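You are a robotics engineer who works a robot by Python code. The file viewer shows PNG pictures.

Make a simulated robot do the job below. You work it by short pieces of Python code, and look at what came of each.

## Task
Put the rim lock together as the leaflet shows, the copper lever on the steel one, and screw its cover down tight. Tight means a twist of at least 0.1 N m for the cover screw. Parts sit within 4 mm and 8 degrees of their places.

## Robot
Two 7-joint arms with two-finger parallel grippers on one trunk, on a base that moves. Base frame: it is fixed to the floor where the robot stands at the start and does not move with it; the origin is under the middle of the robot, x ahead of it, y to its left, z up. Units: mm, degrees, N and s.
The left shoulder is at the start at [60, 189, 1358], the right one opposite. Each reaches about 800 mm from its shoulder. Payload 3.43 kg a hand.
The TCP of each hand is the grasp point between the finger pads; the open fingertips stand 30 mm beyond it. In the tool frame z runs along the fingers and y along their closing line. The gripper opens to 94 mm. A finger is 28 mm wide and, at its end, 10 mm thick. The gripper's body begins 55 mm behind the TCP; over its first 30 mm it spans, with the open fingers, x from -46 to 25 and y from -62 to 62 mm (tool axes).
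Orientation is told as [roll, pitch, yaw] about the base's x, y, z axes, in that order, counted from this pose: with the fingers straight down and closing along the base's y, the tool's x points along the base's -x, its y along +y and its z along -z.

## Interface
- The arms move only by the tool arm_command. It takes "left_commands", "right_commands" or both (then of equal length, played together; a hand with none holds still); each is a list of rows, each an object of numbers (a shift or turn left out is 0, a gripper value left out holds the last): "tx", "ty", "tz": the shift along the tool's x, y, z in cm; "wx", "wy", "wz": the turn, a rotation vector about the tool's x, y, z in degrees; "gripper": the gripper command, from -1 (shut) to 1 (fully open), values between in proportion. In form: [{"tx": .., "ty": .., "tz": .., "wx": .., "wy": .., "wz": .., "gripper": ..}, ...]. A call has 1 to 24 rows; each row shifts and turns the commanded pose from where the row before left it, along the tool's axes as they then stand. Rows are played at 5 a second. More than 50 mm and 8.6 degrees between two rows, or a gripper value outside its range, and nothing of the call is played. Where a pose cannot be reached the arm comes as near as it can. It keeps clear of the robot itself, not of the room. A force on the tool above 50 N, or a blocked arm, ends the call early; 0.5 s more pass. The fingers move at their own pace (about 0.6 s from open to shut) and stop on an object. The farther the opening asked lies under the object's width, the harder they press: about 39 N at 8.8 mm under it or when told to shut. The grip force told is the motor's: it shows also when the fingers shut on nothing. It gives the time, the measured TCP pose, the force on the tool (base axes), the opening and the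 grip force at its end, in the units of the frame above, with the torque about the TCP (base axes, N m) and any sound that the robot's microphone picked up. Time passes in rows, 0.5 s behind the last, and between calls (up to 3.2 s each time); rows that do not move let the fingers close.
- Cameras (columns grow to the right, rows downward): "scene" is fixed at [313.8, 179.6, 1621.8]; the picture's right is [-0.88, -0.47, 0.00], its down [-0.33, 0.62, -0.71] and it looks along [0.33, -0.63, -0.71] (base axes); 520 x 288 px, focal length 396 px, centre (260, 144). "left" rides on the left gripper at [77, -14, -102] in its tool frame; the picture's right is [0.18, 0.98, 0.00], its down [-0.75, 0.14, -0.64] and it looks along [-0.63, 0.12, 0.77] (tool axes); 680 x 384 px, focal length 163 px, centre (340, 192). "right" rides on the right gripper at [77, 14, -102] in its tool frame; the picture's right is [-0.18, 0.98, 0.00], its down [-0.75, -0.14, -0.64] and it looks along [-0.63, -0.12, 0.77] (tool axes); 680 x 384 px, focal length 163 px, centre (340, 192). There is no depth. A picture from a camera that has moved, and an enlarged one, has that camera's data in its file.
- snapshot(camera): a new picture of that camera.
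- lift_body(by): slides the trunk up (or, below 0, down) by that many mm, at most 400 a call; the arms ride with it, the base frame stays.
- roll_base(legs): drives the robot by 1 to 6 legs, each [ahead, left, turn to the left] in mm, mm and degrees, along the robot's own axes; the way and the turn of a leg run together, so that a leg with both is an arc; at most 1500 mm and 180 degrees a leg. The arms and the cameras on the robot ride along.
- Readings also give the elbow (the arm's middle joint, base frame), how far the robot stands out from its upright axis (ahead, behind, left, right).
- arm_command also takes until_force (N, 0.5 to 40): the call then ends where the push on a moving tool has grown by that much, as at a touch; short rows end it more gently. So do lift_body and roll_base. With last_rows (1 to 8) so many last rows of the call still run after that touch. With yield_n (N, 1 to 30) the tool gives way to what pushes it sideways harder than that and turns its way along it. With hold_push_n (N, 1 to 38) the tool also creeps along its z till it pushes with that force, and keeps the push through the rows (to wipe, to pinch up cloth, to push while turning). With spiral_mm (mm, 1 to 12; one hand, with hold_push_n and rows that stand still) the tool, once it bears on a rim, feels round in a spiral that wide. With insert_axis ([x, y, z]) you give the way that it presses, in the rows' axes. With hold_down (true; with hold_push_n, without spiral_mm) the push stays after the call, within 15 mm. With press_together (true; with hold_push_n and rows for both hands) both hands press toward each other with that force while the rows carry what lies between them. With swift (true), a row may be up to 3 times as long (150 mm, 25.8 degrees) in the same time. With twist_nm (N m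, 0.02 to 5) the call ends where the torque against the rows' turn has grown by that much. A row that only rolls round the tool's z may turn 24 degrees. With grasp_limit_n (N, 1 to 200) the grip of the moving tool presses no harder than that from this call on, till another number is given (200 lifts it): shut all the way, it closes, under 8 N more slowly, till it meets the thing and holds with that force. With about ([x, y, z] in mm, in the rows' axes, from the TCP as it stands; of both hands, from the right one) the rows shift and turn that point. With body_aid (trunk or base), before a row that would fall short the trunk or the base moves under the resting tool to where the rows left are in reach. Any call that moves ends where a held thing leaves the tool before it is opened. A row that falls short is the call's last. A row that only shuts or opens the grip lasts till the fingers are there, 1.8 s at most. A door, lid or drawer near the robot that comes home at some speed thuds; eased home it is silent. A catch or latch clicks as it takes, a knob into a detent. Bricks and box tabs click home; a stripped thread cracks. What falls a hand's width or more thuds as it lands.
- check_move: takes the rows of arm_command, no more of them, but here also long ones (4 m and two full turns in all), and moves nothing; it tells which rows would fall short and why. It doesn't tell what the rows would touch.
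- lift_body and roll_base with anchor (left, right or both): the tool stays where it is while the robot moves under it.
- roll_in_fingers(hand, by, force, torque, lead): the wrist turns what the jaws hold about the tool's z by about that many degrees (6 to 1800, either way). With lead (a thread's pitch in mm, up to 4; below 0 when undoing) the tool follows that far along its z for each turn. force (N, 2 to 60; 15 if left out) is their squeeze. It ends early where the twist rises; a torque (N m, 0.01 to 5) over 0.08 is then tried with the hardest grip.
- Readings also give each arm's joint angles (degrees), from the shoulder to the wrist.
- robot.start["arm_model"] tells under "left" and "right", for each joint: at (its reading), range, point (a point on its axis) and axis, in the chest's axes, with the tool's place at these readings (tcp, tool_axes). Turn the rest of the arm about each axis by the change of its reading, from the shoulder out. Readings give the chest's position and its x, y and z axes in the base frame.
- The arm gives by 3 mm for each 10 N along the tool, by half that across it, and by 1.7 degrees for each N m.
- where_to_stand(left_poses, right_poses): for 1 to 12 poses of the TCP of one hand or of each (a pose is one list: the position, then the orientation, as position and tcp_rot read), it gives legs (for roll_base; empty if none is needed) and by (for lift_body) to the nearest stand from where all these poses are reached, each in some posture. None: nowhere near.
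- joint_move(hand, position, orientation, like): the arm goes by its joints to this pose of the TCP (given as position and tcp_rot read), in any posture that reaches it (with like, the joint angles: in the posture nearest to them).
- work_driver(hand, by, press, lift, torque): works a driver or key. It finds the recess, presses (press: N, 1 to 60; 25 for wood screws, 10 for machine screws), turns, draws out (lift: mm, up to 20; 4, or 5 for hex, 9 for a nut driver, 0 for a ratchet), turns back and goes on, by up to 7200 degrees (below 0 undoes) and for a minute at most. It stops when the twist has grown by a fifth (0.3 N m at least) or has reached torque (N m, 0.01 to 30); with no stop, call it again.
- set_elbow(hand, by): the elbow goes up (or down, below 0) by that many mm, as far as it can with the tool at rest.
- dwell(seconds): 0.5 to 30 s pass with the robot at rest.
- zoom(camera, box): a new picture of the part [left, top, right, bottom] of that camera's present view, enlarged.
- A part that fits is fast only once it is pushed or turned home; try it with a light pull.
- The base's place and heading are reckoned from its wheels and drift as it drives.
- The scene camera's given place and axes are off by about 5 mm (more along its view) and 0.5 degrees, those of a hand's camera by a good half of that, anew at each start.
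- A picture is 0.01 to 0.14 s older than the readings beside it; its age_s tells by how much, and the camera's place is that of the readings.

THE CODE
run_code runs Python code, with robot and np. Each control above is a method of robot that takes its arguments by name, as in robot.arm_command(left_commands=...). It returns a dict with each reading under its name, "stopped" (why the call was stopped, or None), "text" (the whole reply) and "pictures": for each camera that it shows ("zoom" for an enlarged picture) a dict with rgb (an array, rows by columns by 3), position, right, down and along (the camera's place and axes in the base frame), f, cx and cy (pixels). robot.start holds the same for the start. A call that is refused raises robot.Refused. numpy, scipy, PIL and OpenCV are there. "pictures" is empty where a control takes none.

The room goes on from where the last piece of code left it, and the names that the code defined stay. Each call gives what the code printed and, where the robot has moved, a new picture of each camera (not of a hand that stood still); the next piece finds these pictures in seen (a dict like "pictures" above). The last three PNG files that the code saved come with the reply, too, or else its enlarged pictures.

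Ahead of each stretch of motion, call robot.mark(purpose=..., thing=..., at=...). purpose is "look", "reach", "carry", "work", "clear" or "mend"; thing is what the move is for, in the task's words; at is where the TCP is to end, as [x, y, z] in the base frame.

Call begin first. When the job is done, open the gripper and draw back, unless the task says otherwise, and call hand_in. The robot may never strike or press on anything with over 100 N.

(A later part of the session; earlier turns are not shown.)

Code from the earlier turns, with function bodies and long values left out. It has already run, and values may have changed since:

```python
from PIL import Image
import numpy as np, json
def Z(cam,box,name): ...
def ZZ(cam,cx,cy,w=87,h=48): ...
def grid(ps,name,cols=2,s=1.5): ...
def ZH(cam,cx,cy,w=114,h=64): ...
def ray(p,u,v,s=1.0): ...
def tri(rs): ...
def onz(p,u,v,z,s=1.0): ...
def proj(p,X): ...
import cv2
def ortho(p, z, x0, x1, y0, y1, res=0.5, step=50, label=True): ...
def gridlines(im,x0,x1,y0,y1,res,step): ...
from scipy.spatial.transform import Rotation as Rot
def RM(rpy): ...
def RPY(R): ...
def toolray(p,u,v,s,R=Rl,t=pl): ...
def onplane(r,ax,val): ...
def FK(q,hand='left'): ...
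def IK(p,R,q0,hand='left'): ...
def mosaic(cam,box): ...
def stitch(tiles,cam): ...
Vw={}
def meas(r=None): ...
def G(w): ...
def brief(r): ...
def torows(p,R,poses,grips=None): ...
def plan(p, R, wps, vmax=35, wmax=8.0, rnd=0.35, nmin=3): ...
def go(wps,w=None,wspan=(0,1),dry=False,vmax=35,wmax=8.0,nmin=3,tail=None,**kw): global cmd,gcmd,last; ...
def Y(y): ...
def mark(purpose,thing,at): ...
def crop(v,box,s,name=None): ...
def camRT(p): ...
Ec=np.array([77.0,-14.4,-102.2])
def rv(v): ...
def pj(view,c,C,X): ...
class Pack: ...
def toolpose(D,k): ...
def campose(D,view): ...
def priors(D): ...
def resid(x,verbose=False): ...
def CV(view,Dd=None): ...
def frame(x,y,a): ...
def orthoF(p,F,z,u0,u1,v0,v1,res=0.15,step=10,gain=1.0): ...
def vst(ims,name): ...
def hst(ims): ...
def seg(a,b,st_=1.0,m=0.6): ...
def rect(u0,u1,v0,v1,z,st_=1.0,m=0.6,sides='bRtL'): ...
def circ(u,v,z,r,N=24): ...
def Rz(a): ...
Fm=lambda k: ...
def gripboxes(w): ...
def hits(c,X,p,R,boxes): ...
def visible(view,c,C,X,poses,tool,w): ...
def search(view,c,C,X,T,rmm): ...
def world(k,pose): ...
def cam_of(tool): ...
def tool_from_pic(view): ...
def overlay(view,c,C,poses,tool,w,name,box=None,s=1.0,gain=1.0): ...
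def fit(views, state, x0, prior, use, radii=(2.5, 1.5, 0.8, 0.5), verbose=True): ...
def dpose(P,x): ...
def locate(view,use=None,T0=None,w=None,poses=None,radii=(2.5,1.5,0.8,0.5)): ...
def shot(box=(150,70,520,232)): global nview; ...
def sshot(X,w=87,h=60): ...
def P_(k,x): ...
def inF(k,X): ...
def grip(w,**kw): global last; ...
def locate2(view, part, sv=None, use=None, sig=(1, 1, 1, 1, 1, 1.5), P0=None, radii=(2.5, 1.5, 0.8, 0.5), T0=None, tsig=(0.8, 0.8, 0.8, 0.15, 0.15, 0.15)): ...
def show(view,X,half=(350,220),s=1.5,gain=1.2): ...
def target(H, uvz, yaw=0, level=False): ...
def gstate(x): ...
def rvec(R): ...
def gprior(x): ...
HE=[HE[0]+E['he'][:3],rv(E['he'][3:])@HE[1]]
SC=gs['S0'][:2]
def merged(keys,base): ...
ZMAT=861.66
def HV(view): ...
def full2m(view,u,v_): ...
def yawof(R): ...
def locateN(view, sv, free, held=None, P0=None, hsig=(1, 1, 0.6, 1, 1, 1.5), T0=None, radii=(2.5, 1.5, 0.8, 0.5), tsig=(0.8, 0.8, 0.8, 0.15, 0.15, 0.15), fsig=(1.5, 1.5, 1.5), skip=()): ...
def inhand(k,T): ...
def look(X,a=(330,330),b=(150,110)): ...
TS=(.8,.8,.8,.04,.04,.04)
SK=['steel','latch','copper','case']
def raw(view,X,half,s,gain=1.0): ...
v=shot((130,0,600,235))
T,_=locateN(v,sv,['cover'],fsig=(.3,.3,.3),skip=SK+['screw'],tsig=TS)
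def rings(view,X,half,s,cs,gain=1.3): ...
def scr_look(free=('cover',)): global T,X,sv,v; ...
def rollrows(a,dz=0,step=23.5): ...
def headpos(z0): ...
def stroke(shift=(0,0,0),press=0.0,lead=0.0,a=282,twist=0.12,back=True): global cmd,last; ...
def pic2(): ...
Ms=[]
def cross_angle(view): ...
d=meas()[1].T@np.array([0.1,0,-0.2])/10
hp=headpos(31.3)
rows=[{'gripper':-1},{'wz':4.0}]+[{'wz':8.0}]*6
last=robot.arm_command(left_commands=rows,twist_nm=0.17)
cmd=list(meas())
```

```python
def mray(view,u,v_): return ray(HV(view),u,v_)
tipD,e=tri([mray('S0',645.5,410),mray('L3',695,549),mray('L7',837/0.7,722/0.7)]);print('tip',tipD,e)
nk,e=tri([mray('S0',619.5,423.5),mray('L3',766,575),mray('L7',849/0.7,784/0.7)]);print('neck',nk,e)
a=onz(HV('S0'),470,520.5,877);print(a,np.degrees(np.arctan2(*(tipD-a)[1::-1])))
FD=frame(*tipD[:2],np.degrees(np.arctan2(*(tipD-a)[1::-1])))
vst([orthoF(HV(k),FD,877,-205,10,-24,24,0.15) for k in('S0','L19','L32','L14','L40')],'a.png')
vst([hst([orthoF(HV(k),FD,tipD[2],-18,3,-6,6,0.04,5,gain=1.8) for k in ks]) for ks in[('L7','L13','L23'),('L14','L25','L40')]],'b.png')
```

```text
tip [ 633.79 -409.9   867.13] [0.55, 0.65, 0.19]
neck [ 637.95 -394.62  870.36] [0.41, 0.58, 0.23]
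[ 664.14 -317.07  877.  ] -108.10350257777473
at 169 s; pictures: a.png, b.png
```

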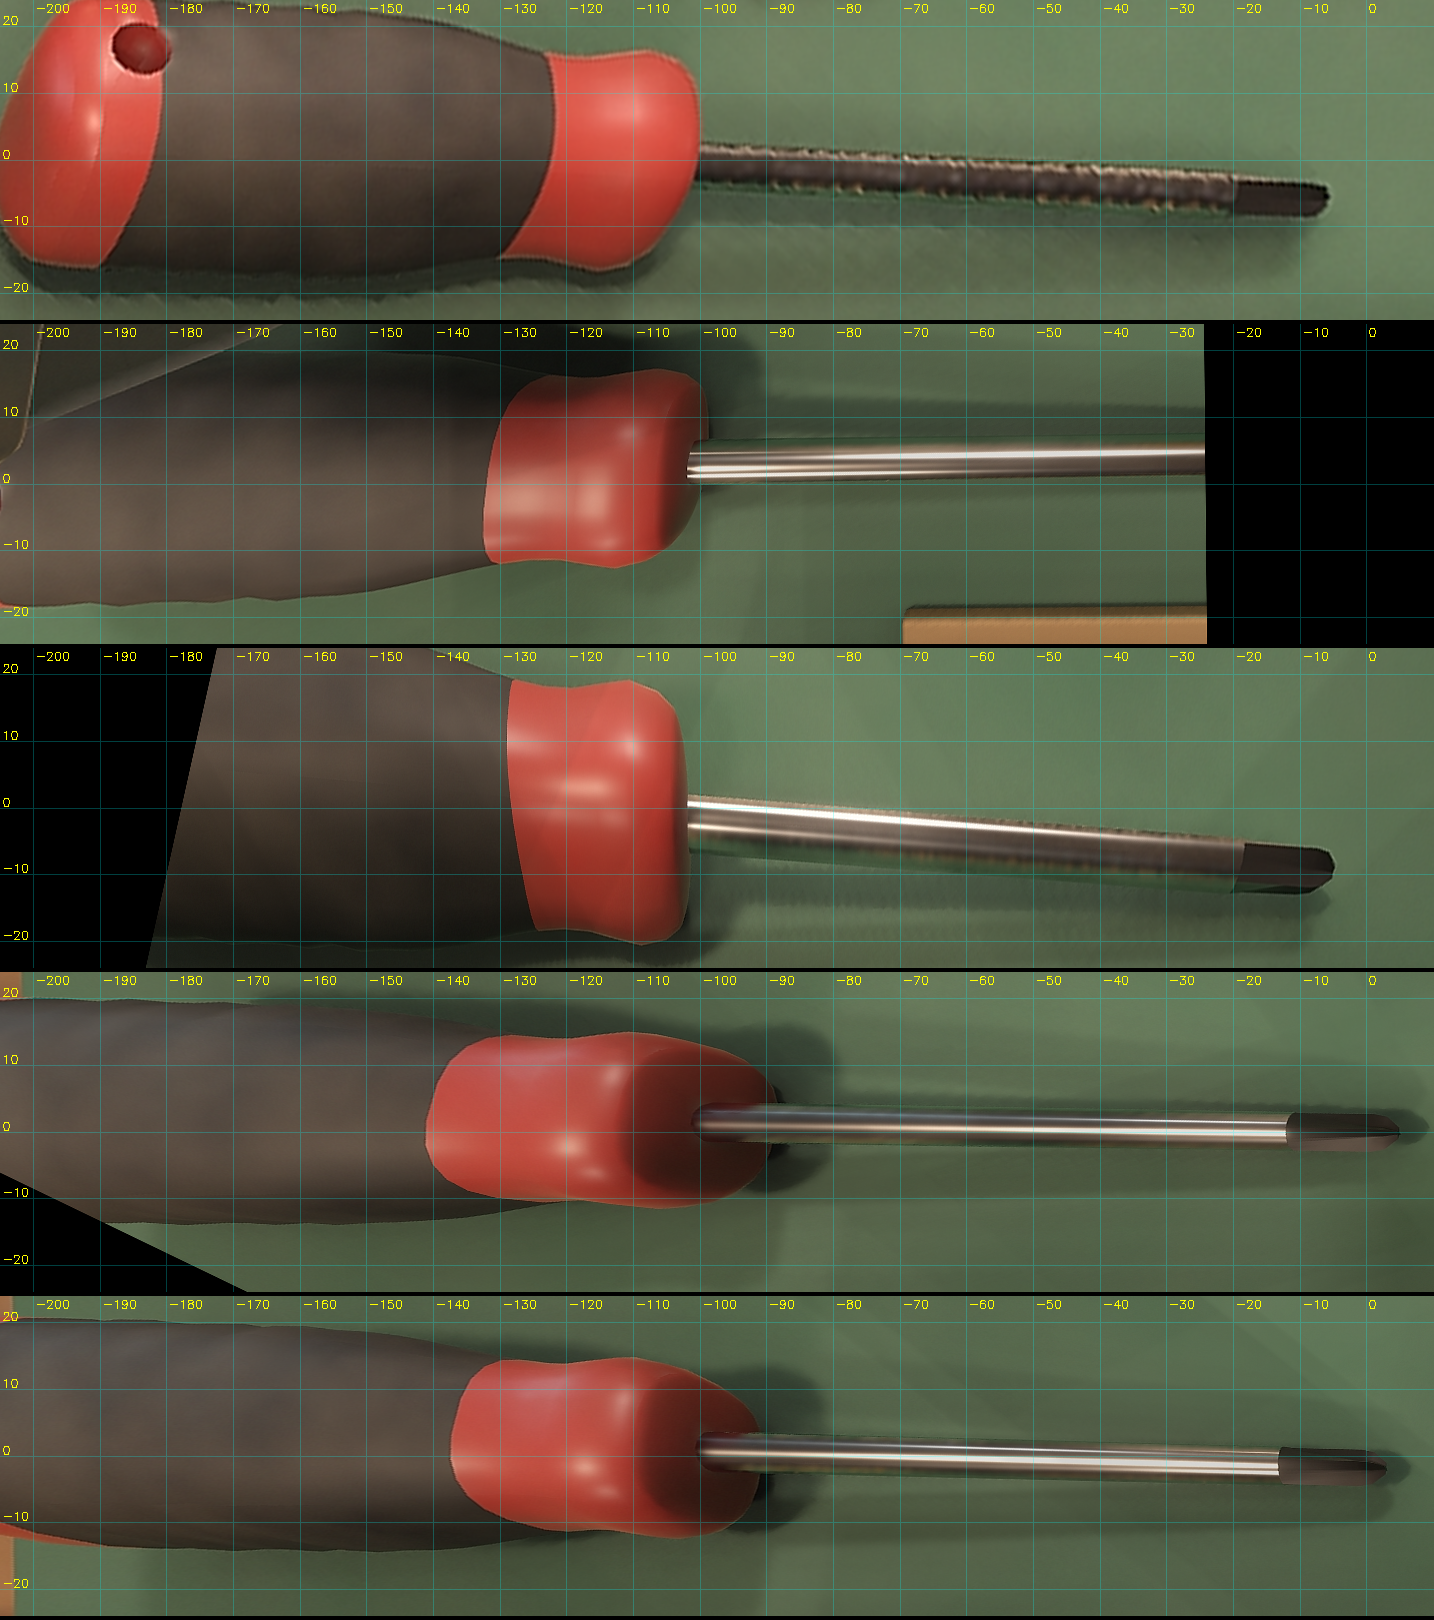

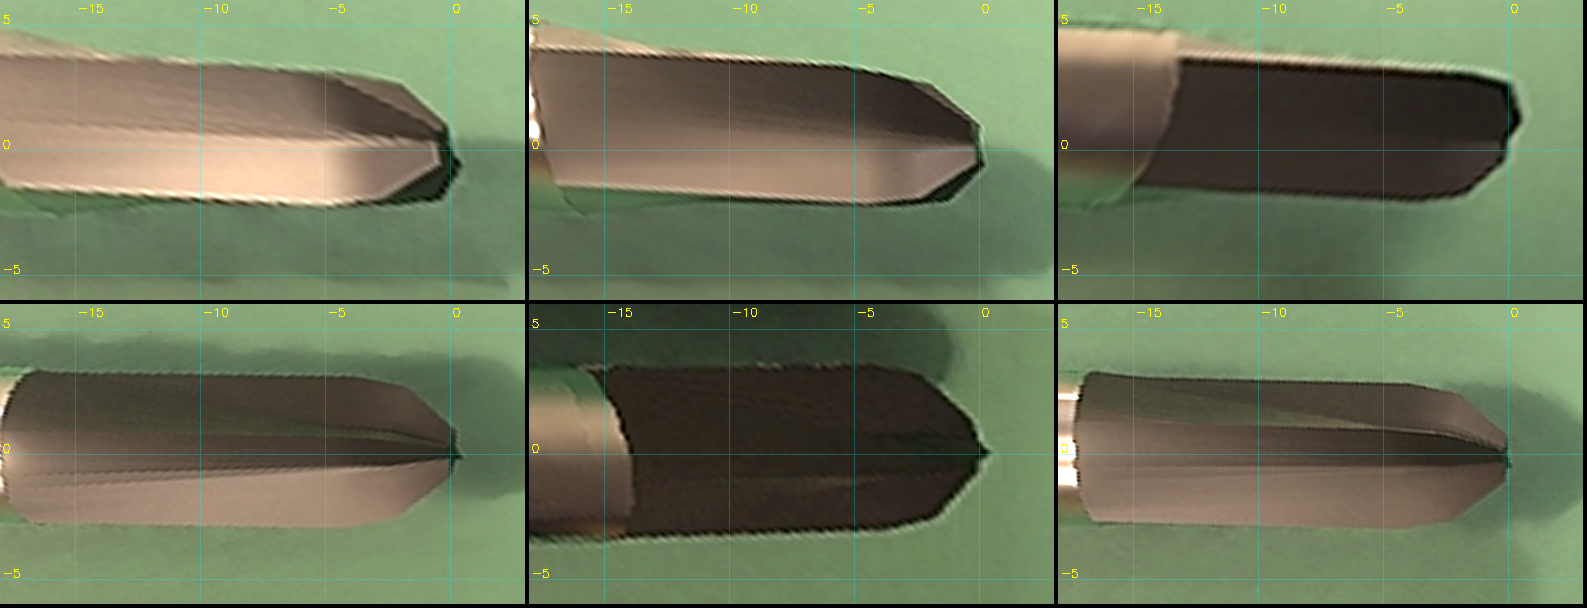

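```python
cl={'S0':[(-100,-0.7),(-20,-5.2)],'L19':[(-100,3.4),(-25,4.4)],'L32':[(-100,-2.4),(-20,-8.7)],'L14':[(-95,1.4),(-15,0.1)],'L40':[(-95,0.4),(-15,-1.4)]}
def axpt(u):
    A=[];b=[]
    for k,ps_ in cl.items():
        c=(HV(k)['position']-FD[0])@FD[1];p1,p2=[np.array([*q,877.]) for q in ps_];nn=np.cross(p1-c,p2-c);nn/=np.linalg.norm(nn)
        A.append(nn[1:]);b.append(nn@c-nn[0]*u)
    x,res,_,_=np.linalg.lstsq(np.array(A),np.array(b),rcond=None);print(u,x,np.array(A)@x-b);return FD[0]+FD[1]@np.r_[u,x]
tipD=axpt(-0.1);bk=axpt(-100);dx=(tipD-bk)/np.linalg.norm(tipD-bk);dy=np.cross([0,0,1],dx);dy/=np.linalg.norm(dy)
RD=np.stack([dx,dy,np.cross(dx,dy)],1);DRV0=(tipD.copy(),RD.copy());print(tipD,yawof(RD),np.degrees(np.arcsin(dx[2])))
gp=tipD-153*dx;Rg=Y(yawof(RD)+180)@rv([0,42,0]);pg=gp-22*Rg[:,2]
print(gp,pg,RPY(Rg),'lowest corner over mat',(pg+Rg@[-14,0,30])[2]-ZMAT)
HD=(Rg.T@(tipD-pg),Rg.T@RD);print('tip in tool',HD[0])
def drvR(az): # tip down, driver's z axis toward azimuth az
    z=np.array([np.cos(np.radians(az)),np.sin(np.radians(az)),0]);x=np.array([0,0,-1.]);return np.stack([x,np.cross(z,x),z],1)
def usepose(tip,az,Hd=None):
    Hd=Hd or HD;R=drvR(az)@Hd[1].T;return np.array(tip)-R@Hd[0],R
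cp=np.array(last['chest position']);cR=np.array(last['chest axes']).T
def ikw(p,R,q0): return IK(cR.T@(p-cp),cR.T@R,np.array(q0,float))
print('pick',ikw(pg,Rg,[25,75,5,45,-45,55,90]))
stop_=P_('case',[0.25,0.15,31.3])
for az in(10,-20,-80,-110,-170): 
    p,R=usepose(stop_,az);print(az,p,RPY(R),ikw(p,R,[-20,35,25,95,50*np.sign(-az-15),40,az+200]))
def chk(poses):
    p,R=meas();print(robot.check_move(left_commands=torows(p,R,poses))['text'])
chk([(cmd[0]+[0,0,45],cmd[1]),(pg+[0,0,45],Rg),(pg,Rg),(pg+[0,0,70],Rg),usepose(stop_+[0,0,30],-80),usepose(stop_,-80),usepose(stop_,-110)])
```

```text
-0.1 [ -0.02 867.59] [ 0.08  0.07  0.02  0.01 -0.16]
-100 [  1.47 873.44] [ 0.21  0.14  0.01  0.06 -0.37]
[ 633.8  -409.79  867.59] -108.96103314300652 -3.3517559889363535
[ 683.43 -265.34  876.53] [ 688.21 -251.42  892.88] [ 0.   42.   71.04] lowest corner over mat -0.4424006260999249
tip in tool [107.52  -0.   130.85]
pick (array([ 28.79,  81.12, -12.33,  80.48,  41.5 ,  55.  ,  28.5 ]), np.float64(47.888943025409105))
10 [ 567.31 -377.55 1061.25] [   0.    -44.65 -170.  ] (array([  8.86,  52.15, -12.34, 115.83,  24.93,  55.  , 172.  ]), np.float64(127.66385622173333))
-20 [ 566.61 -385.52 1061.25] [  0.   -44.65 160.  ] (array([ -2.05,  51.77, -12.33, 112.67,   3.32,  55.  , 172.  ]), np.float64(125.23987440852784))
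-80 [ 554.77 -395.46 1061.25] [  0.   -44.65 100.  ] (array([-20.42,  49.91, -12.33, 115.73, -34.29,  55.  , 161.4 ]), np.float64(73.77627485618152))
-110 [ 546.79 -394.76 1061.25] [  0.   -44.65  70.  ] (array([-27.62,  47.43, -12.32, 120.11, -50.06,  55.  , 153.62]), np.float64(20.573288630917222))
-170 [ 536.86 -382.92 1061.25] [  0.   -44.65  10.  ] (array([-25.17,  13.84,  27.46, 130.78,  58.44, -40.09,  -9.66]), np.float64(0.002418246450944591))
left hand would fall short: row 2, 3, 4, 5, 6, 7 (row 2: joint 6 at its end (1 is at the shoulder); short by 97.0 mm and 74.0 degrees; another posture of the arm reaches the last pose; with body_aid the robot looks for a place from which the rows are in reach)
at 169 s; pictures: scene
```

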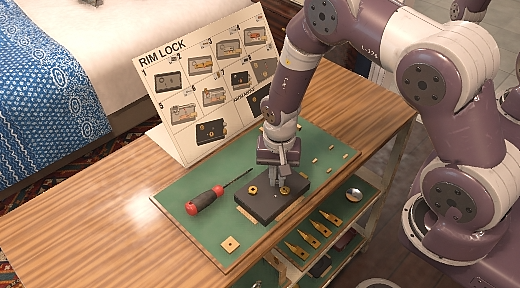

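```python
def pickpose(tilt,L):
    gp=tipD-L*dx;Rg=Y(yawof(RD)+180)@rv([0,tilt,0]);t=np.radians(tilt)
    zc=30-((gp[2]-ZMAT-1.5)-14*np.sin(t))/np.cos(t);pg=gp-zc*Rg[:,2]
    return pg,Rg,(Rg.T@(tipD-pg),Rg.T@RD),zc
def handpix(x):
    q=(x-HE[0])@HE[1];return np.array([340+163.34*q[0]/q[2],192+163.34*q[1]/q[2]])
for tilt in(0,15,25,30,35):
    pg,Rg,Hd,zc=pickpose(tilt,150)
    print('tilt',tilt,'zc',round(zc,1),'tip px',handpix(Hd[0]))
    for q0 in([20,70,0,60,30,45,50],[20,70,0,60,-140,-55,-120]):
        q,e=ikw(pg,Rg,q0);q2,e2=ikw(pg+[0,0,45],Rg,q);print('    pick',q.round(0),round(e,1),q2.round(0),round(e2,1))
    for az,q0 in((-170,[-25,15,27,130,50,-45,-10]),(100,[0,15,27,130,-60,-55,0]),(160,[0,15,27,130,0,-55,0])):
        p,R=usepose(stop_,az,Hd);q,e=ikw(p,R,q0);print('    use',az,p.round(0),q.round(0),round(e,1))
```

```text
tilt 0 zc 16.8 tip px [ 422.75 -224.23]
    pick [14. 62. 10. 78. -0. 31. 73.] 0.0 [14. 55.  9. 82. -0. 34. 73.] 0.0
    pick [  17.   71.  -12.   96. -164.  -23. -124.] 36.8 [  17.   64.  -12.  100. -164.  -26. -124.] 41.2
    use -170 [ 536. -383. 1044.] [-39.  38.  48. 113.  65. -94.  16.] 0.0
    use 100 [ 549. -364. 1044.] [ 32.  49.  28. 104. -96. -86.  -1.] 0.0
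    use 160 [ 536. -374. 1044.] [  -7.   31.   62.  115.    3. -115.    2.] 0.0
tilt 15 zc 20.1 tip px [385.98 -91.76]
    pick [20. 66.  6. 73. 21. 42. 50.] 0.0 [20. 60.  6. 77. 20. 45. 52.] 0.0
    pick [  20.   66.    7.   72. -159.  -42. -130.] 0.0 [  20.   60.    6.   76. -160.  -45. -128.] 0.0
    use -170 [ 533. -384. 1049.] [-37.  27.  42. 123.  60. -77.  11.] 0.0
    use 100 [ 549. -361. 1049.] [ 31.  39.  25. 112. -96. -72.   4.] 0.0
    use 160 [ 534. -374. 1049.] [ -7.  22.  52. 129.   3. -95.   1.] 0.0
tilt 25 zc 22.0 tip px [372.68 -39.35]
    pick [24. 71.  5. 67. 28. 53. 43.] 0.0 [24. 66.  2. 73. 27. 55. 44.] 0.0
    pick [  24.   71.    5.   66. -152.  -53. -137.] 0.0 [  24.   64.    5.   71. -153.  -55. -136.] 0.0
    use -170 [ 533. -384. 1053.] [-33.  21.  37. 128.  57. -65.   5.] 0.0
    use 100 [ 549. -361. 1053.] [ 28.  33.  23. 116. -97. -62.   9.] 0.0
    use 160 [ 534. -374. 1053.] [ -6.  17.  43. 136.   2. -77.   1.] 0.0
tilt 30 zc 22.8 tip px [367.65 -18.53]
    pick [ 26.  81. -12.  75.  32.  55.  38.] 7.6 [ 26.  73. -12.  82.  32.  55.  39.] 13.3
    pick [  26.   74.    4.   63. -149.  -59. -140.] 0.0 [  26.   67.    4.   67. -150.  -61. -138.] 0.0
    use -170 [ 533. -384. 1055.] [-31.  18.  34. 130.  56. -58.   2.] 0.0
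    use 100 [ 549. -361. 1055.] [ 27.  30.  21. 118. -97. -57.  12.] 0.0
    use 160 [ 534. -374. 1055.] [ -6.  16.  38. 138.   2. -68.   0.] 0.0
tilt 35 zc 23.7 tip px [363.36  -0.22]
    pick [ 27.  81. -12.  78.  36.  55.  34.] 23.6 [ 27.  73. -12.  84.  36.  55.  35.] 29.0
    pick [  28.   78.    3.   58. -147.  -65. -141.] 0.0 [  28.   71.    3.   64. -147.  -66. -140.] 0.0
    use -170 [ 534. -383. 1057.] [-29.  17.  31. 131.  56. -51.  -2.] 0.0
    use 100 [ 549. -362. 1057.] [ 25.  28.  19. 119. -99. -52.  16.] 0.0
    use 160 [ 535. -374. 1057.] [ -6.  14.  33. 139.   2. -58.   0.] 0.0
at 169 s; pictures: none, as the robot has not moved
```

```python
pg,Rg,HD,zc=pickpose(20,155);print(pg,RPY(Rg),zc,HD[0])
cmd=[T[0].copy(),meas()[1]]
wp=[(cmd[0]+[0,0,28],cmd[1],15),(pg+[0,0,45],Rg),(pg+[0,0,6],Rg,14)]
poses=plan(cmd[0],cmd[1],wp,wmax=8.5);print(len(poses));print(robot.check_move(left_commands=torows(cmd[0],cmd[1],poses))['text'])
qa,e=ikw(pg+[0,0,70],Rg,[22,62,5,75,25,48,47]);pu,Ru=usepose(stop_+[0,0,35],-170);qb,e2=ikw(pu,Ru,[-35,24,40,125,58,-71,8]);print(qa,e,qb,e2,pu,RPY(Ru))
for s in np.linspace(0,1,11):
    p,R,pts=FK(qa+(qb-qa)*s);p=cp+cR@p;R=cR@R;print(round(s,1),'tip',inF('case',p+R@HD[0]).round(0),'cam',inF('case',p+R@Ec).round(0),'wrist',(cp+cR@pts[5]).round(0))
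print(robot.where_to_stand(left_poses=[[*map(float,usepose(stop_,a)[0]),*map(float,RPY(usepose(stop_,a)[1]))] for a in(-165,180,160,145)])['text'])
```

```text
[ 686.38 -256.74  896.14] [ 0.   20.   71.04] 20.742466309115642 [142.3    0.    82.18]
24
every row is in reach
[22.91 59.65  3.73 75.53 22.84 52.34 48.39] 0.00017771711969551577 [-35.19  16.25  35.28 130.83  60.47 -67.81   2.19] 0.0005479574703786942 [ 533.33 -383.54 1090.82] [  0.   -66.65  10.  ]
0.0 tip [ 4. 87. 76.] cam [-120.  105.  227.] wrist [ 709. -190. 1159.]
0.1 tip [42. 97. 59.] cam [-71. 104. 220.] wrist [ 691. -241. 1157.]
0.2 tip [ 74. 100.  42.] cam [-25.  96. 212.] wrist [ 666. -288. 1156.]
0.3 tip [98. 97. 27.] cam [ 16.  81. 204.] wrist [ 635. -328. 1156.]
0.4 tip [114.  89.  13.] cam [ 51.  61. 197.] wrist [ 599. -363. 1156.]
0.5 tip [118.  77.   3.] cam [ 77.  35. 190.] wrist [ 559. -391. 1157.]
0.6 tip [112.  61.  -3.] cam [ 95.   6. 185.] wrist [ 517. -411. 1159.]
0.7 tip [96. 44. -1.] cam [104. -26. 182.] wrist [ 473. -423. 1161.]
0.8 tip [70. 27. 10.] cam [104. -59. 183.] wrist [ 430. -428. 1164.]
0.9 tip [37. 12. 32.] cam [ 95. -90. 188.] wrist [ 388. -426. 1168.]
1.0 tip [ 0.  0. 66.] cam [  79. -120.  199.] wrist [ 348. -416. 1172.]
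legs: []
by: 100.0
at 169 s; pictures: scene
```

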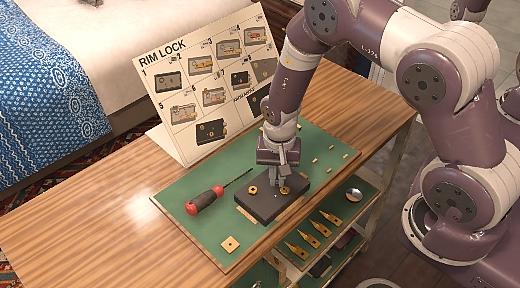

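```python
for a in(-160,-170,180,170,160,150):
    p,R=usepose(stop_,a);print(a,robot.where_to_stand(left_poses=[[*map(float,p),*map(float,RPY(R))]])['text'].replace('\n',' '),ikw(p,R,[-20,24,42,128,30,-78,4])[0].round(0))
def arc(pa,Ra,pb,Rb,qa0,qb0,N,bump):
    qa,_=ikw(pa,Ra,qa0);qb,_=ikw(pb,Rb,qb0);w=np.ones(N);w[0]=0.4;w[-1]=0.3;w[1]=w[-2]=0.75;out=[]
    for s in np.cumsum(w)/w.sum():
        q=qa+(qb-qa)*s;q[1]-=bump*np.sin(np.pi*s)
        p,R,pts=FK(q);U,_,Vt=np.linalg.svd(cR@R);out.append((cp+cR@p,U@Vt,q))
    out[-1]=(pb,Rb,qb);return out
A=arc(pg+[0,0,70],Rg,pu,Ru,qa,qb,16,11)
for p,R,q in A: print('tip',inF('case',p+R@HD[0]).round(0),q.round(0))
print('max row turn',max(np.linalg.norm([r_['wx'],r_['wy'],r_['wz']]) for r_ in torows(pg+[0,0,70],Rg,[a[:2] for a in A])))
chk([(cmd[0]+[0,0,28],cmd[1]),(pg+[0,0,45],Rg),(pg,Rg),(pg+[0,0,70],Rg)]+[a[:2] for a in A]+[usepose(stop_,-170),usepose(stop_,175),usepose(stop_,160)])
```

```text
-160 legs: [] by: 0.0 [-39.  27.  34. 122.  73. -67.   3.]
-170 legs: [] by: 0.0 [-35.  24.  38. 127.  58. -71.   8.]
180 legs: [] by: 0.0 [-29.  21.  42. 130.  42. -77.  10.]
170 legs: [] by: 0.0 [-19.  20.  45. 133.  23. -83.   7.]
160 legs: [] by: 100.0 [ -7.  20.  46. 134.   3. -86.   1.]
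150 legs: [] by: 0.0 [  6.  20.  45. 133. -19. -84.  -6.]
tip [13. 95. 78.] [21. 57.  5. 77. 24. 49. 47.]
tip [ 30. 108.  83.] [18. 53.  6. 80. 26. 43. 45.]
tip [ 52. 124.  89.] [14. 48.  9. 84. 29. 34. 41.]
tip [ 73. 135.  94.] [10. 43. 11. 88. 31. 26. 38.]
tip [ 91. 143.  99.] [ 6. 38. 13. 92. 34. 17. 35.]
tip [106. 145. 100.] [ 2. 34. 15. 96. 36.  9. 32.]
tip [117. 143.  99.] [-2. 30. 17. 99. 39.  0. 28.]
tip [124. 136.  94.] [ -6.  27.  20. 103.  42.  -8.  25.]
tip [124. 124.  87.] [-10.  24.  22. 107.  44. -17.  22.]
tip [119. 108.  77.] [-15.  22.  24. 111.  47. -25.  19.]
tip [107.  88.  67.] [-19.  20.  26. 115.  50. -34.  15.]
tip [88. 66. 58.] [-23.  19.  29. 119.  52. -42.  12.]
tip [63. 43. 53.] [-27.  18.  31. 123.  55. -50.   9.]
tip [34. 21. 55.] [-31.  17.  33. 127.  58. -59.   6.]
tip [10.  6. 62.] [-34.  16.  35. 130.  60. -65.   3.]
tip [ 0.  0. 66.] [-35.  16.  35. 131.  60. -68.   2.]
max row turn 9.188796727537289
every row is in reach
at 169 s; pictures: scene
```

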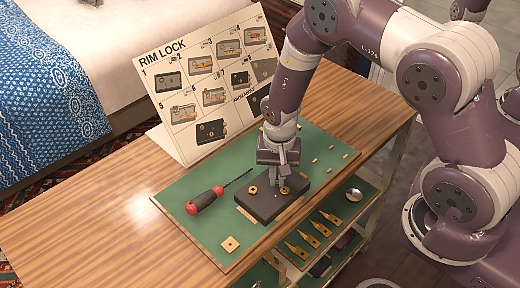

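```python
mark('clear','cover screw',cmd[0]+[0,0,28])
grip(14.5)
mark('reach','screwdriver',pg)
go(wp,w=48,wspan=(0.3,1),wmax=8.5)
v=shot((130,0,600,235));sv=sshot(tipD-90*dx,130,110)
T,_=locateN(v,sv,['cover'],fsig=(.5,.5,.5),skip=SK+['screw','bolt'],tsig=TS)
print('tool - pg in tool axes',Rg.T@(T[0]-pg))
Image.fromarray(np.array(crop(v,(600,0,2000,1400),0.7))).save('a.png')
```

```text
t 169.2 stop None p [554.1, -379.1, 919.2] rot [0.1, -0.2, -67.9] F [0.4, -0.3, 1.4] M [0.01, 0.02, 0.03] w 14.5 gf 0.2 q [-4.7, 33.8, 36.2, 93.1, 0.7, 16.7, -47.9] chest [105.4, -416.7, 1219.4]
   extra {'left_mean force': [-0.21, -0.42, 1.85], 'right_mean force': [-0.36, 0.12, -0.03], "left joints allow a turn about the tool's z of": [120.0, -220.0]}
t 174.9 stop None p [686.5, -258.6, 902.7] rot [0.2, 19.8, 70.9] F [0.8, 1.3, 0.4] M [-0.02, 0.01, -0.01] w 48.5 gf 0.1 q [22.9, 61.6, 16.9, 62.8, 23.3, 50.1, 47.1] chest [106.5, -415.5, 1211.6]
   extra {"left joints allow a turn about the tool's z of": [220.0, -120.0]}
   rows 24 cmd [ 686.38 -256.74  902.14] [ 0.   20.   71.04] meas-cmd [ 0.12 -1.86  0.56]
   fit: L49/mat n66 0.43 L49/cover n115 0.45 L49/fol n13 1.97 S49/cover n175 0.29
   tool [ 686.5  -257.37  902.27] [ 0.15 19.81 70.83] T-cmd [ 0.11 -0.62  0.13] sd [0.09 0.1  0.08] tips in case [-147.22   90.97   12.75]
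    cover d [-0.01  0.22  0.1 ] sd [0.07 0.08 0.06] in case [ 1.34  0.88 23.7 ] -0.6
tool - pg in tool axes [ 2.61 -0.31 -5.57]
at 175 s; pictures: scene, left, a.png
```

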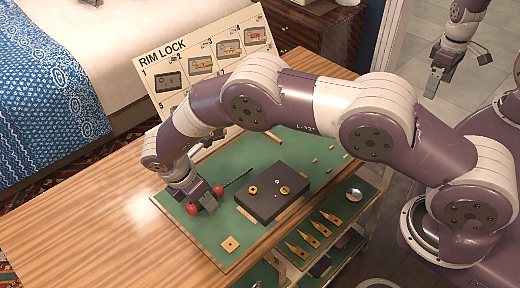

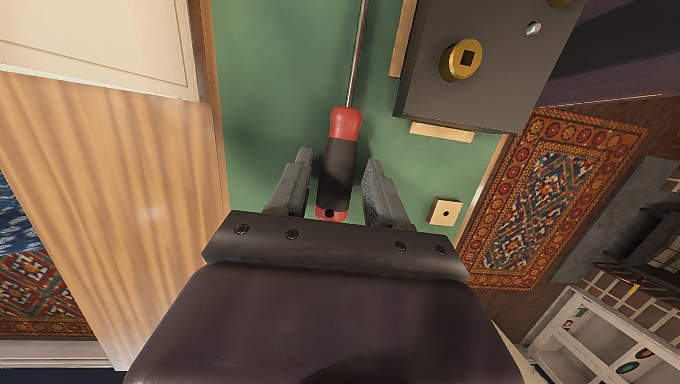

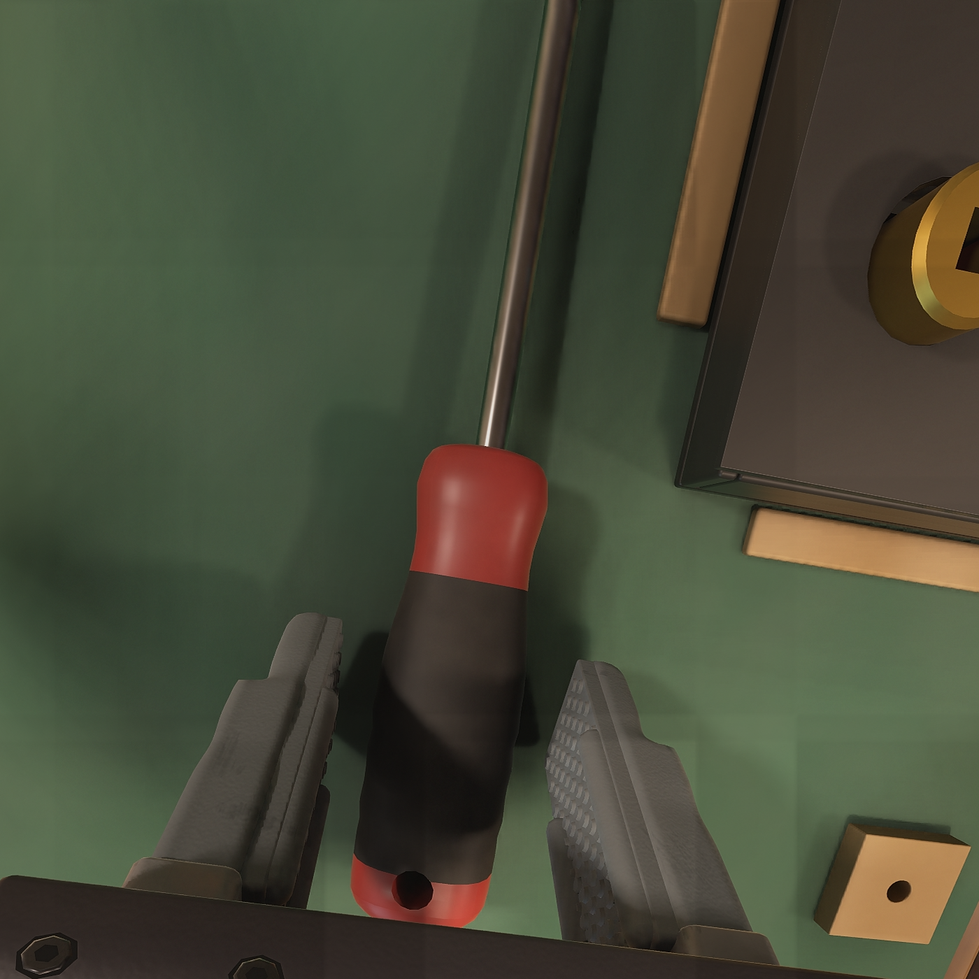

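```python
r=go([(cmd[0]+[0,0,-5.5],cmd[1])],vmax=4,tail=[{'gripper':-1}])
PICK=[cmd[0].copy(),cmd[1].copy()]
v=shot((130,0,600,235));sv=sshot(tipD-90*dx,130,110)
T,_=locateN(v,sv,[],skip=SK+['screw','bolt','fol'],tsig=TS)
HD=(T[1].T@(tipD-T[0]),T[1].T@RD);print('tip in tool',HD[0],'axis',HD[1][:,0].round(4).tolist(),'grip pt',HD[0]-155*HD[1][:,0])
def shaft(view,cam,tip,R,box=None,s=1.0,gain=1.3):
    c,C=cam;im=Vw[view]['rgb'];box=box or (0,0,im.shape[1],im.shape[0]);im=np.array(crop(im,box,s));im=np.ascontiguousarray((255*(im/255.)**(1/gain)).astype(np.uint8))
    a=R[:,0];nn=np.cross(a,tip-c);nn/=np.linalg.norm(nn)
    pts=[tip-a*k+nn*2.8*sg for k in np.arange(5,101,5) for sg in(-1,1)]+[tip]
    for q in (pj(view,c,C,np.array(pts))-box[:2])*s-0.5: cv2.circle(im,(int(q[0]*16),int(q[1]*16)),22,(0,255,255),-1,cv2.LINE_AA,4)
    return im
def bx(view,cam,X,h):
    u=pj(view,*cam,X);return (int(u[0]-h[0]),int(u[1]-h[1]),int(u[0]+h[0]),int(u[1]+h[1]))
vst([hst([shaft(v,cam_of(T),tipD,RD,(1000,0,1600,1150),0.9),shaft(sv,SC,tipD,RD,bx(sv,SC,tipD-50*dx,(120,100)),4)])],'a.png');vgrip=v
```

```text
t 176.4 stop None p [686.9, -257.4, 895.6] rot [0.3, 19.8, 70.9] F [-0.8, 0.5, -0.1] M [0.01, -0.02, 0.0] w 32.6 gf 38.9 q [22.9, 62.5, 16.9, 62.2, 23.3, 50.0, 47.0] chest [106.6, -415.5, 1211.6]
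   extra {"left joints allow a turn about the tool's z of": [220.0, -120.0]}
   rows 5 cmd [ 686.38 -256.74  896.64] [ 0.   20.   71.04] meas-cmd [ 0.52 -0.66 -1.04]
   fit: L50/mat n67 0.31 L50/cover n112 0.41
   tool [ 686.66 -257.14  896.88] [ 0.26 19.81 70.85] T-cmd [ 0.28 -0.39  0.24] sd [0.08 0.08 0.07] tips in case [-147.49   91.01    7.35]
tip in tool [142.06  -0.52  82.31] axis [0.9194, -0.0051, 0.3933] grip pt [-0.44  0.27 21.34]
at 176 s; pictures: scene, left, a.png
```

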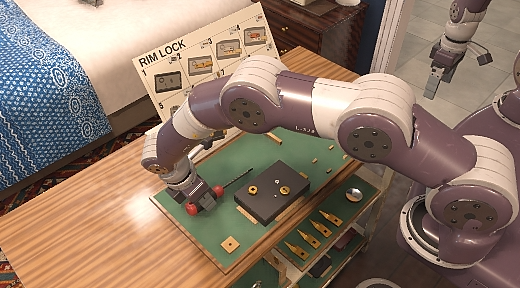

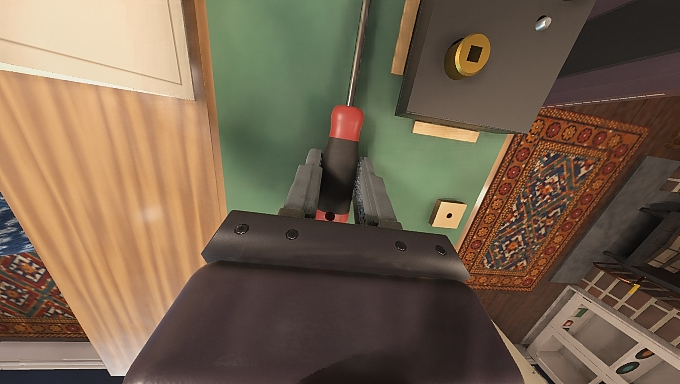

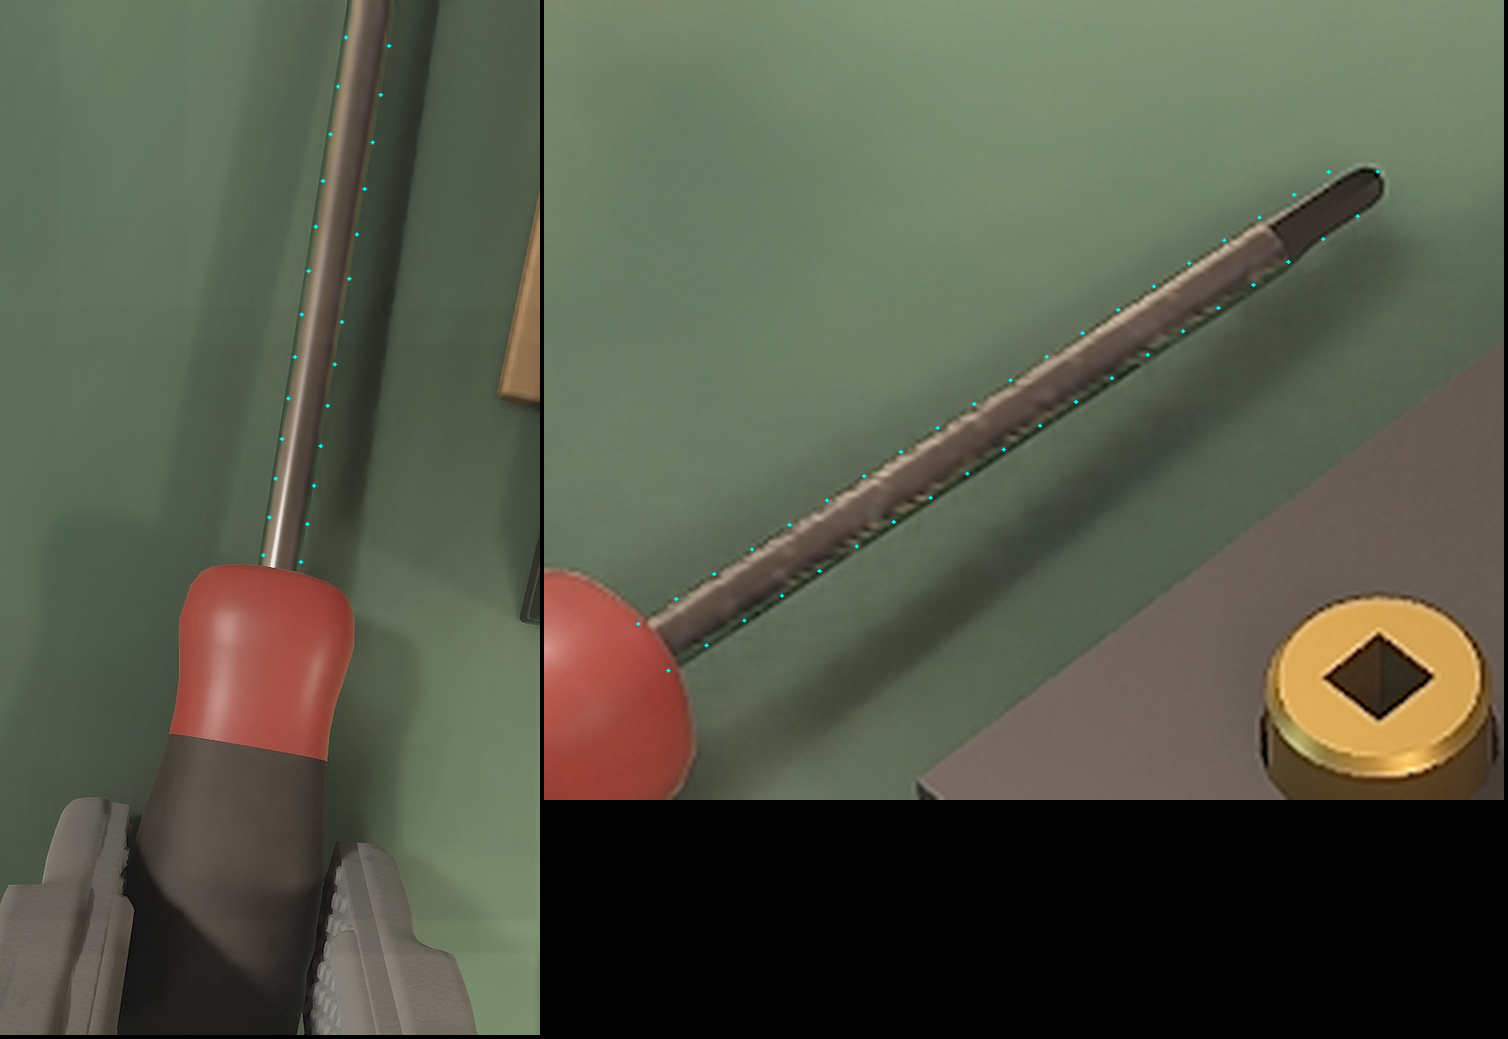

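```python
AZ=-170.5
stop_=P_('case',[0.25,0.15,31.3])
mark('carry','screwdriver',usepose(stop_,AZ)[0])
go([(cmd[0]+[0,0,70],cmd[1])],vmax=18)
LIFT=[cmd[0].copy(),cmd[1].copy()]
v=shot((130,0,600,235));sv=sshot(tipD-90*dx+[0,0,50],130,110)
T,_=locateN(v,sv,[],skip=SK+['screw','bolt','fol'],tsig=TS)
def drv(T): return T[0]+T[1]@HD[0],T[1]@HD[1]
def pic3(s=4,h=(120,100),back=50):
    tp_,R_=drv(T);vst([hst([shaft(v,cam_of(T),tp_,R_,(1000,0,1600,1150),0.9),shaft(sv,SC,tp_,R_,bx(sv,SC,tp_-back*R_[:,0],h),s)])],'a.png')
pic3()
```

```text
t 178.2 stop None p [687.9, -256.7, 967.2] rot [0.3, 19.8, 70.9] F [1.1, 0.1, -0.8] M [0.05, 0.0, 0.0] w 32.4 gf 38.7 q [22.8, 52.8, 16.0, 67.7, 21.7, 54.7, 49.5] chest [106.4, -415.5, 1211.6]
   extra {"left joints allow a turn about the tool's z of": [220.0, -120.0]}
   rows 7 cmd [ 686.38 -256.74  966.64] [ 0.   20.   71.04] meas-cmd [1.52 0.04 0.56]
   fit: L51/mat n104 0.30 L51/cover n144 0.81
   tool [ 686.35 -257.5   967.25] [ 0.28 19.8  70.82] T-cmd [-0.04 -0.75  0.61] sd [0.11 0.1  0.08] tips in case [-147.06   90.8    77.73]
at 178 s; pictures: scene, left, a.png
```

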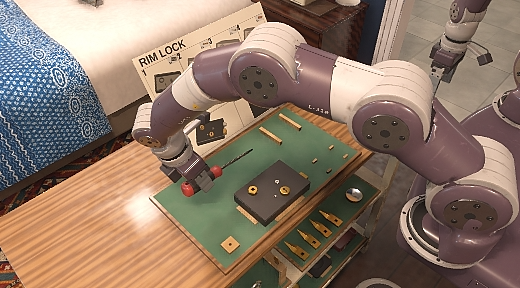

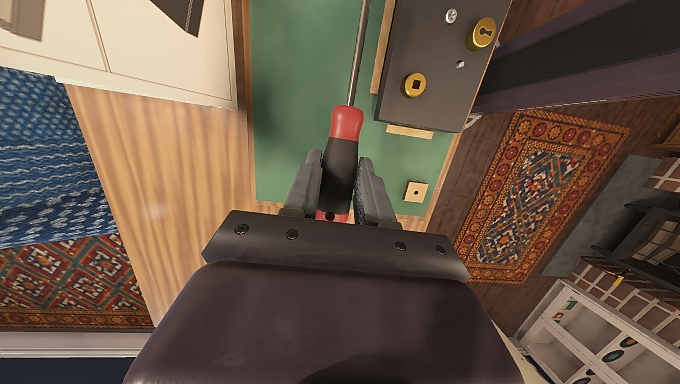

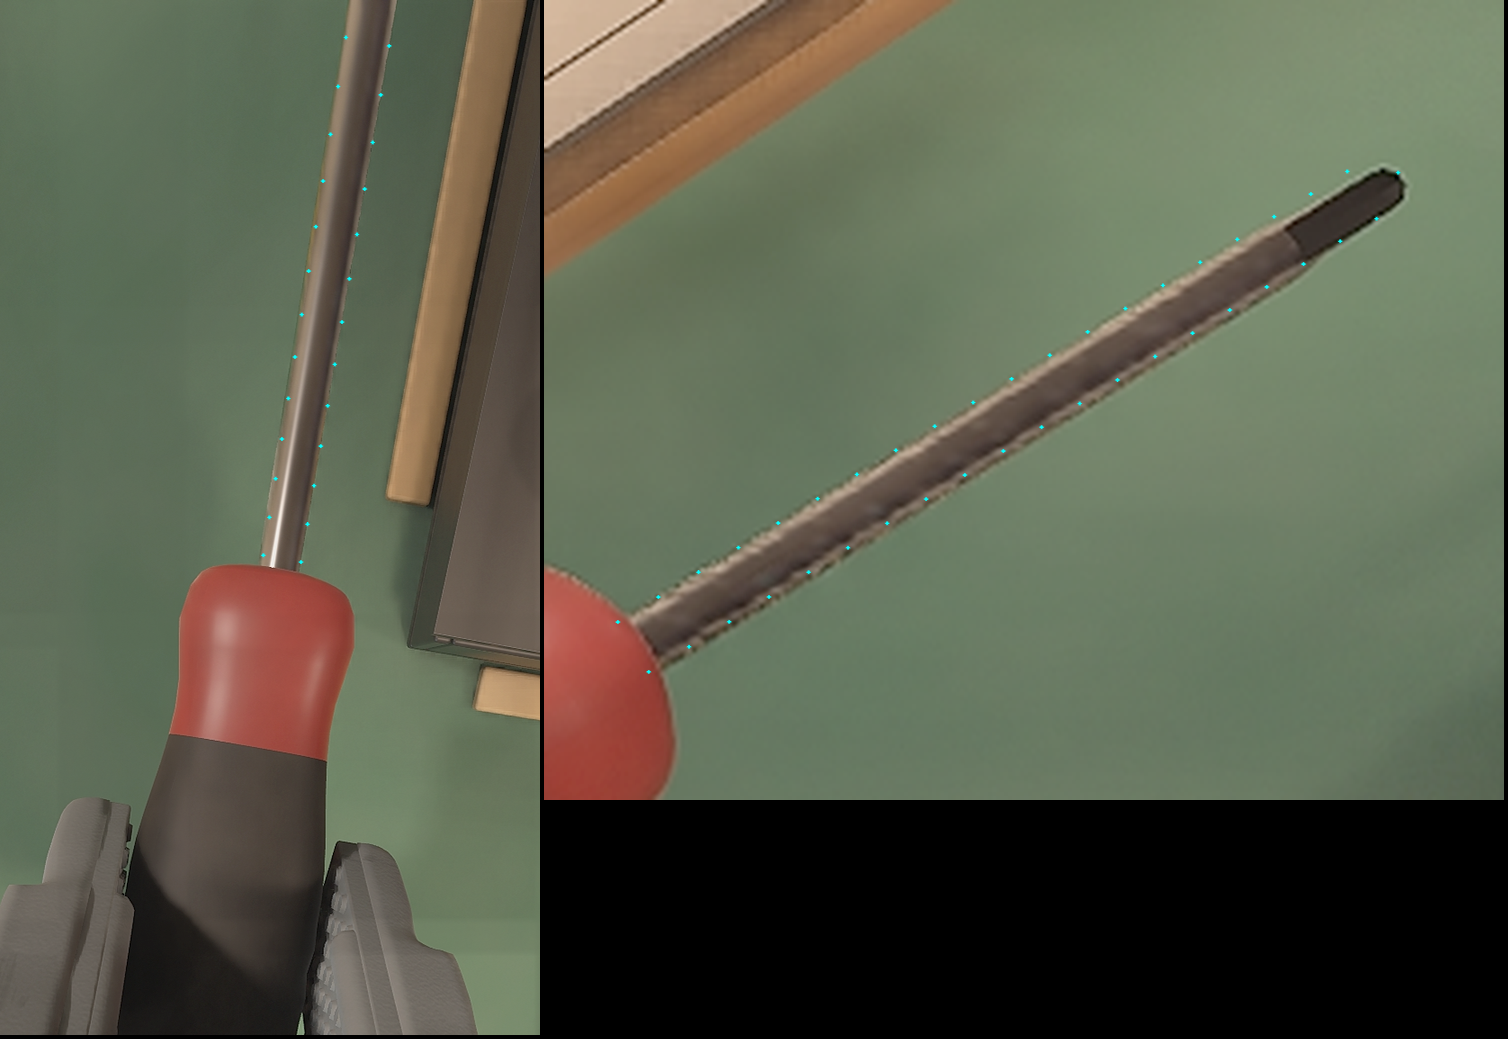

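```python
HD=(HD[0]+[0,0.37,0],Rot.from_rotvec(np.cross(HD[1][:,0],[0,0.0024,0])).as_matrix()@HD[1])
pu,Ru=usepose(stop_+[0,0,35],AZ)
A=arc(cmd[0],cmd[1],pu,Ru,last['left_joint angles'],qb,20,12)
poses=[a[:2] for a in A]+[(pu+[0,0,-k],Ru) for k in(9,20,25)]
rows=torows(cmd[0],cmd[1],poses)
print('min tip z',min(inF('case',p+R@HD[0])[2] for p,R in poses[:20]),'max turn',max(np.linalg.norm([r_['wx'],r_['wy'],r_['wz']]) for r_ in rows))
ck=robot.check_move(left_commands=rows)['text'];print(ck)
assert ck.startswith('every row is in reach')
last=robot.arm_command(left_commands=rows);brief(last)
cmd=list(poses[-1]) if not last['stopped'] else list(meas())
print('meas-cmd',meas()[0]-cmd[0],rvec(meas()[1]@cmd[1].T))
v=shot((0,0,680,200));sv=sshot(stop_+[0,0,30],100,100)
T,_=locateN(v,sv,[],skip=SK+['screw','bolt','fol'],tsig=TS)
print('tip',drv(T)[0]-stop_,'by reading',drv(meas())[0]-stop_,'by pic',drv((tool_from_pic(v)[0],meas()[1]))[0]-stop_)
pic3(6,(60,85),15)
```

```text
min tip z 53.965400314366605 max turn 7.514023836800094
every row is in reach
t 183.7 stop None p [534.0, -384.4, 1066.3] rot [0.4, -66.6, 8.9] F [0.8, 0.1, -0.3] M [0.03, 0.04, 0.0] w 32.4 gf 39.4 q [-34.9, 25.3, 27.7, 135.4, 57.5, -71.0, 7.6] chest [105.5, -416.3, 1208.7]
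   extra {"left joints allow a turn about the tool's z of": [180.0, -180.0]}
meas-cmd [ 1.38 -0.53  0.71] [-0.04  0.23 -0.46]
   fit: L52/mat n130 0.11 L52/cover n30 0.18
   tool [ 531.48 -384.08 1064.95] [  0.42 -66.61   8.86] T-cmd [-1.14 -0.22 -0.64] sd [0.22 0.21 0.16] tips in case [ -2.31   6.23 191.74]
tip [-1.77 -0.45  9.28] by reading [ 0.74 -0.79 10.63] by pic [ 0.6  -1.27 10.14]
at 184 s; pictures: scene, left, a.png
```

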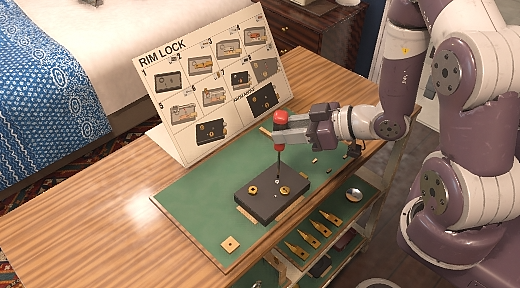

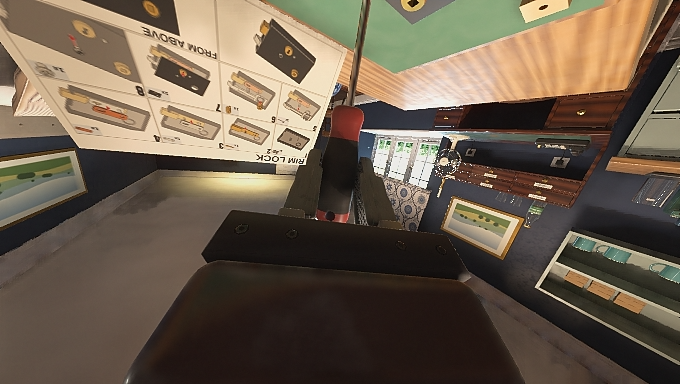

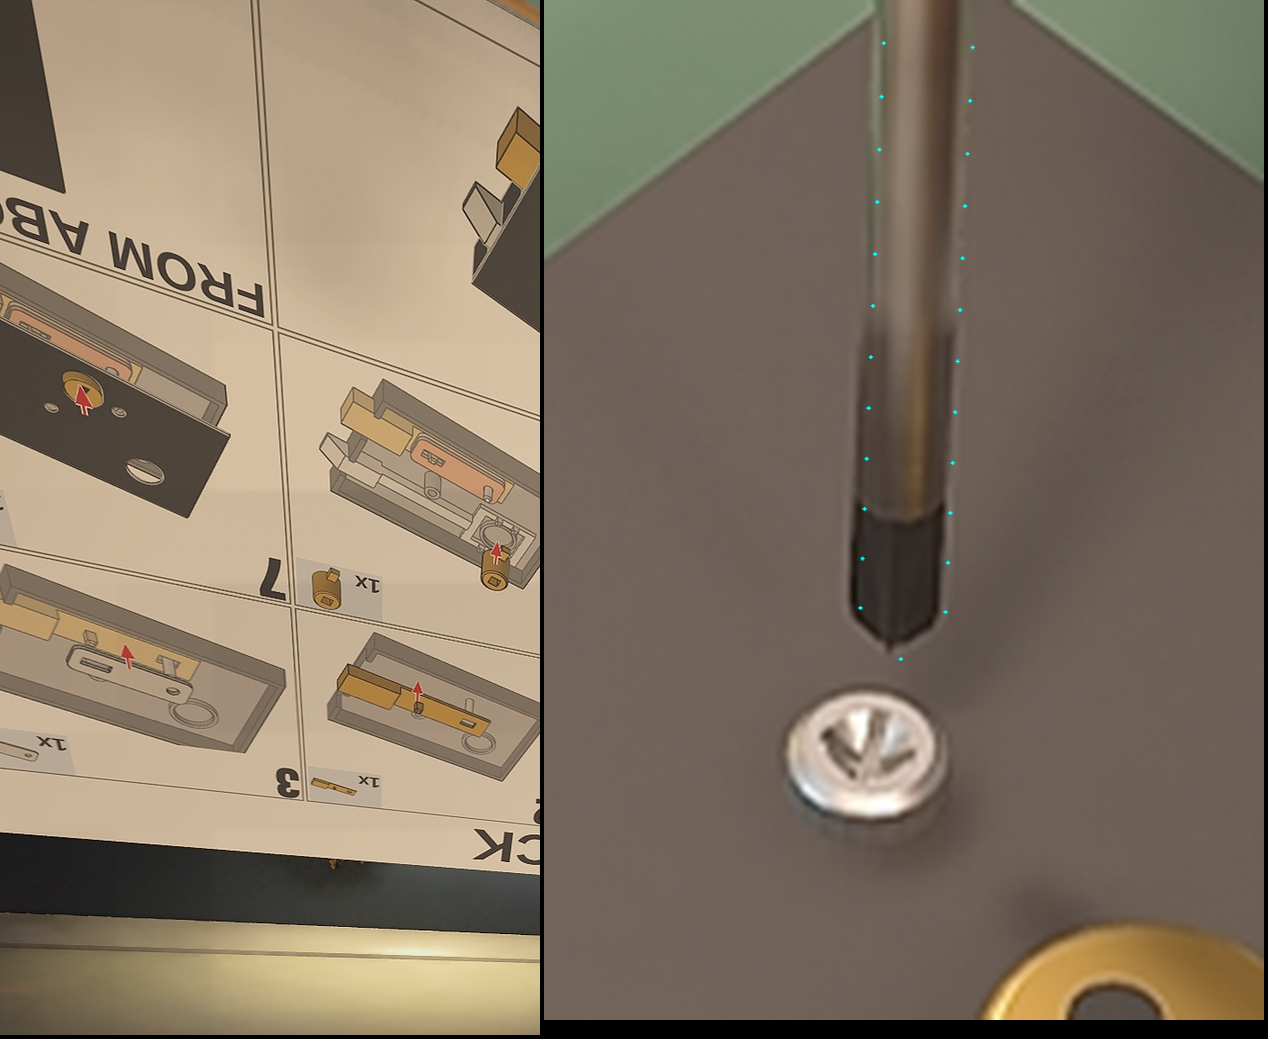

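```python
tp_,R_=drv(T);b=bx(sv,SC,tp_-15*R_[:,0],(60,85))
hd_=onz(HV(sv),b[0]+324/6,b[1]+741/6,stop_[2]);print('head',hd_-stop_)
for h in(9.3,10,10.6): print(h,onz(HV(sv),b[0]+346/6,b[1]+647/6,stop_[2]+h)-hd_)
def pic3(s=4,h=(120,100),back=50):
    tp_,R_=drv(T);x0=int(Vw[v]['cx']-253)
    vst([hst([shaft(v,cam_of(T),tp_,R_,(x0,0,x0+600,1150),0.9),shaft(sv,SC,tp_,R_,bx(sv,SC,stop_+[0,0,back],h),s)])],'a.png')
pic3(10,(40,50),10)
```

```text
head [ 0.2 -0.2  0. ]
9.3 [-0.89 -0.84  9.3 ]
10 [-1.12 -0.3  10.  ]
10.6 [-1.32  0.16 10.6 ]
at 184 s; pictures: a.png
```

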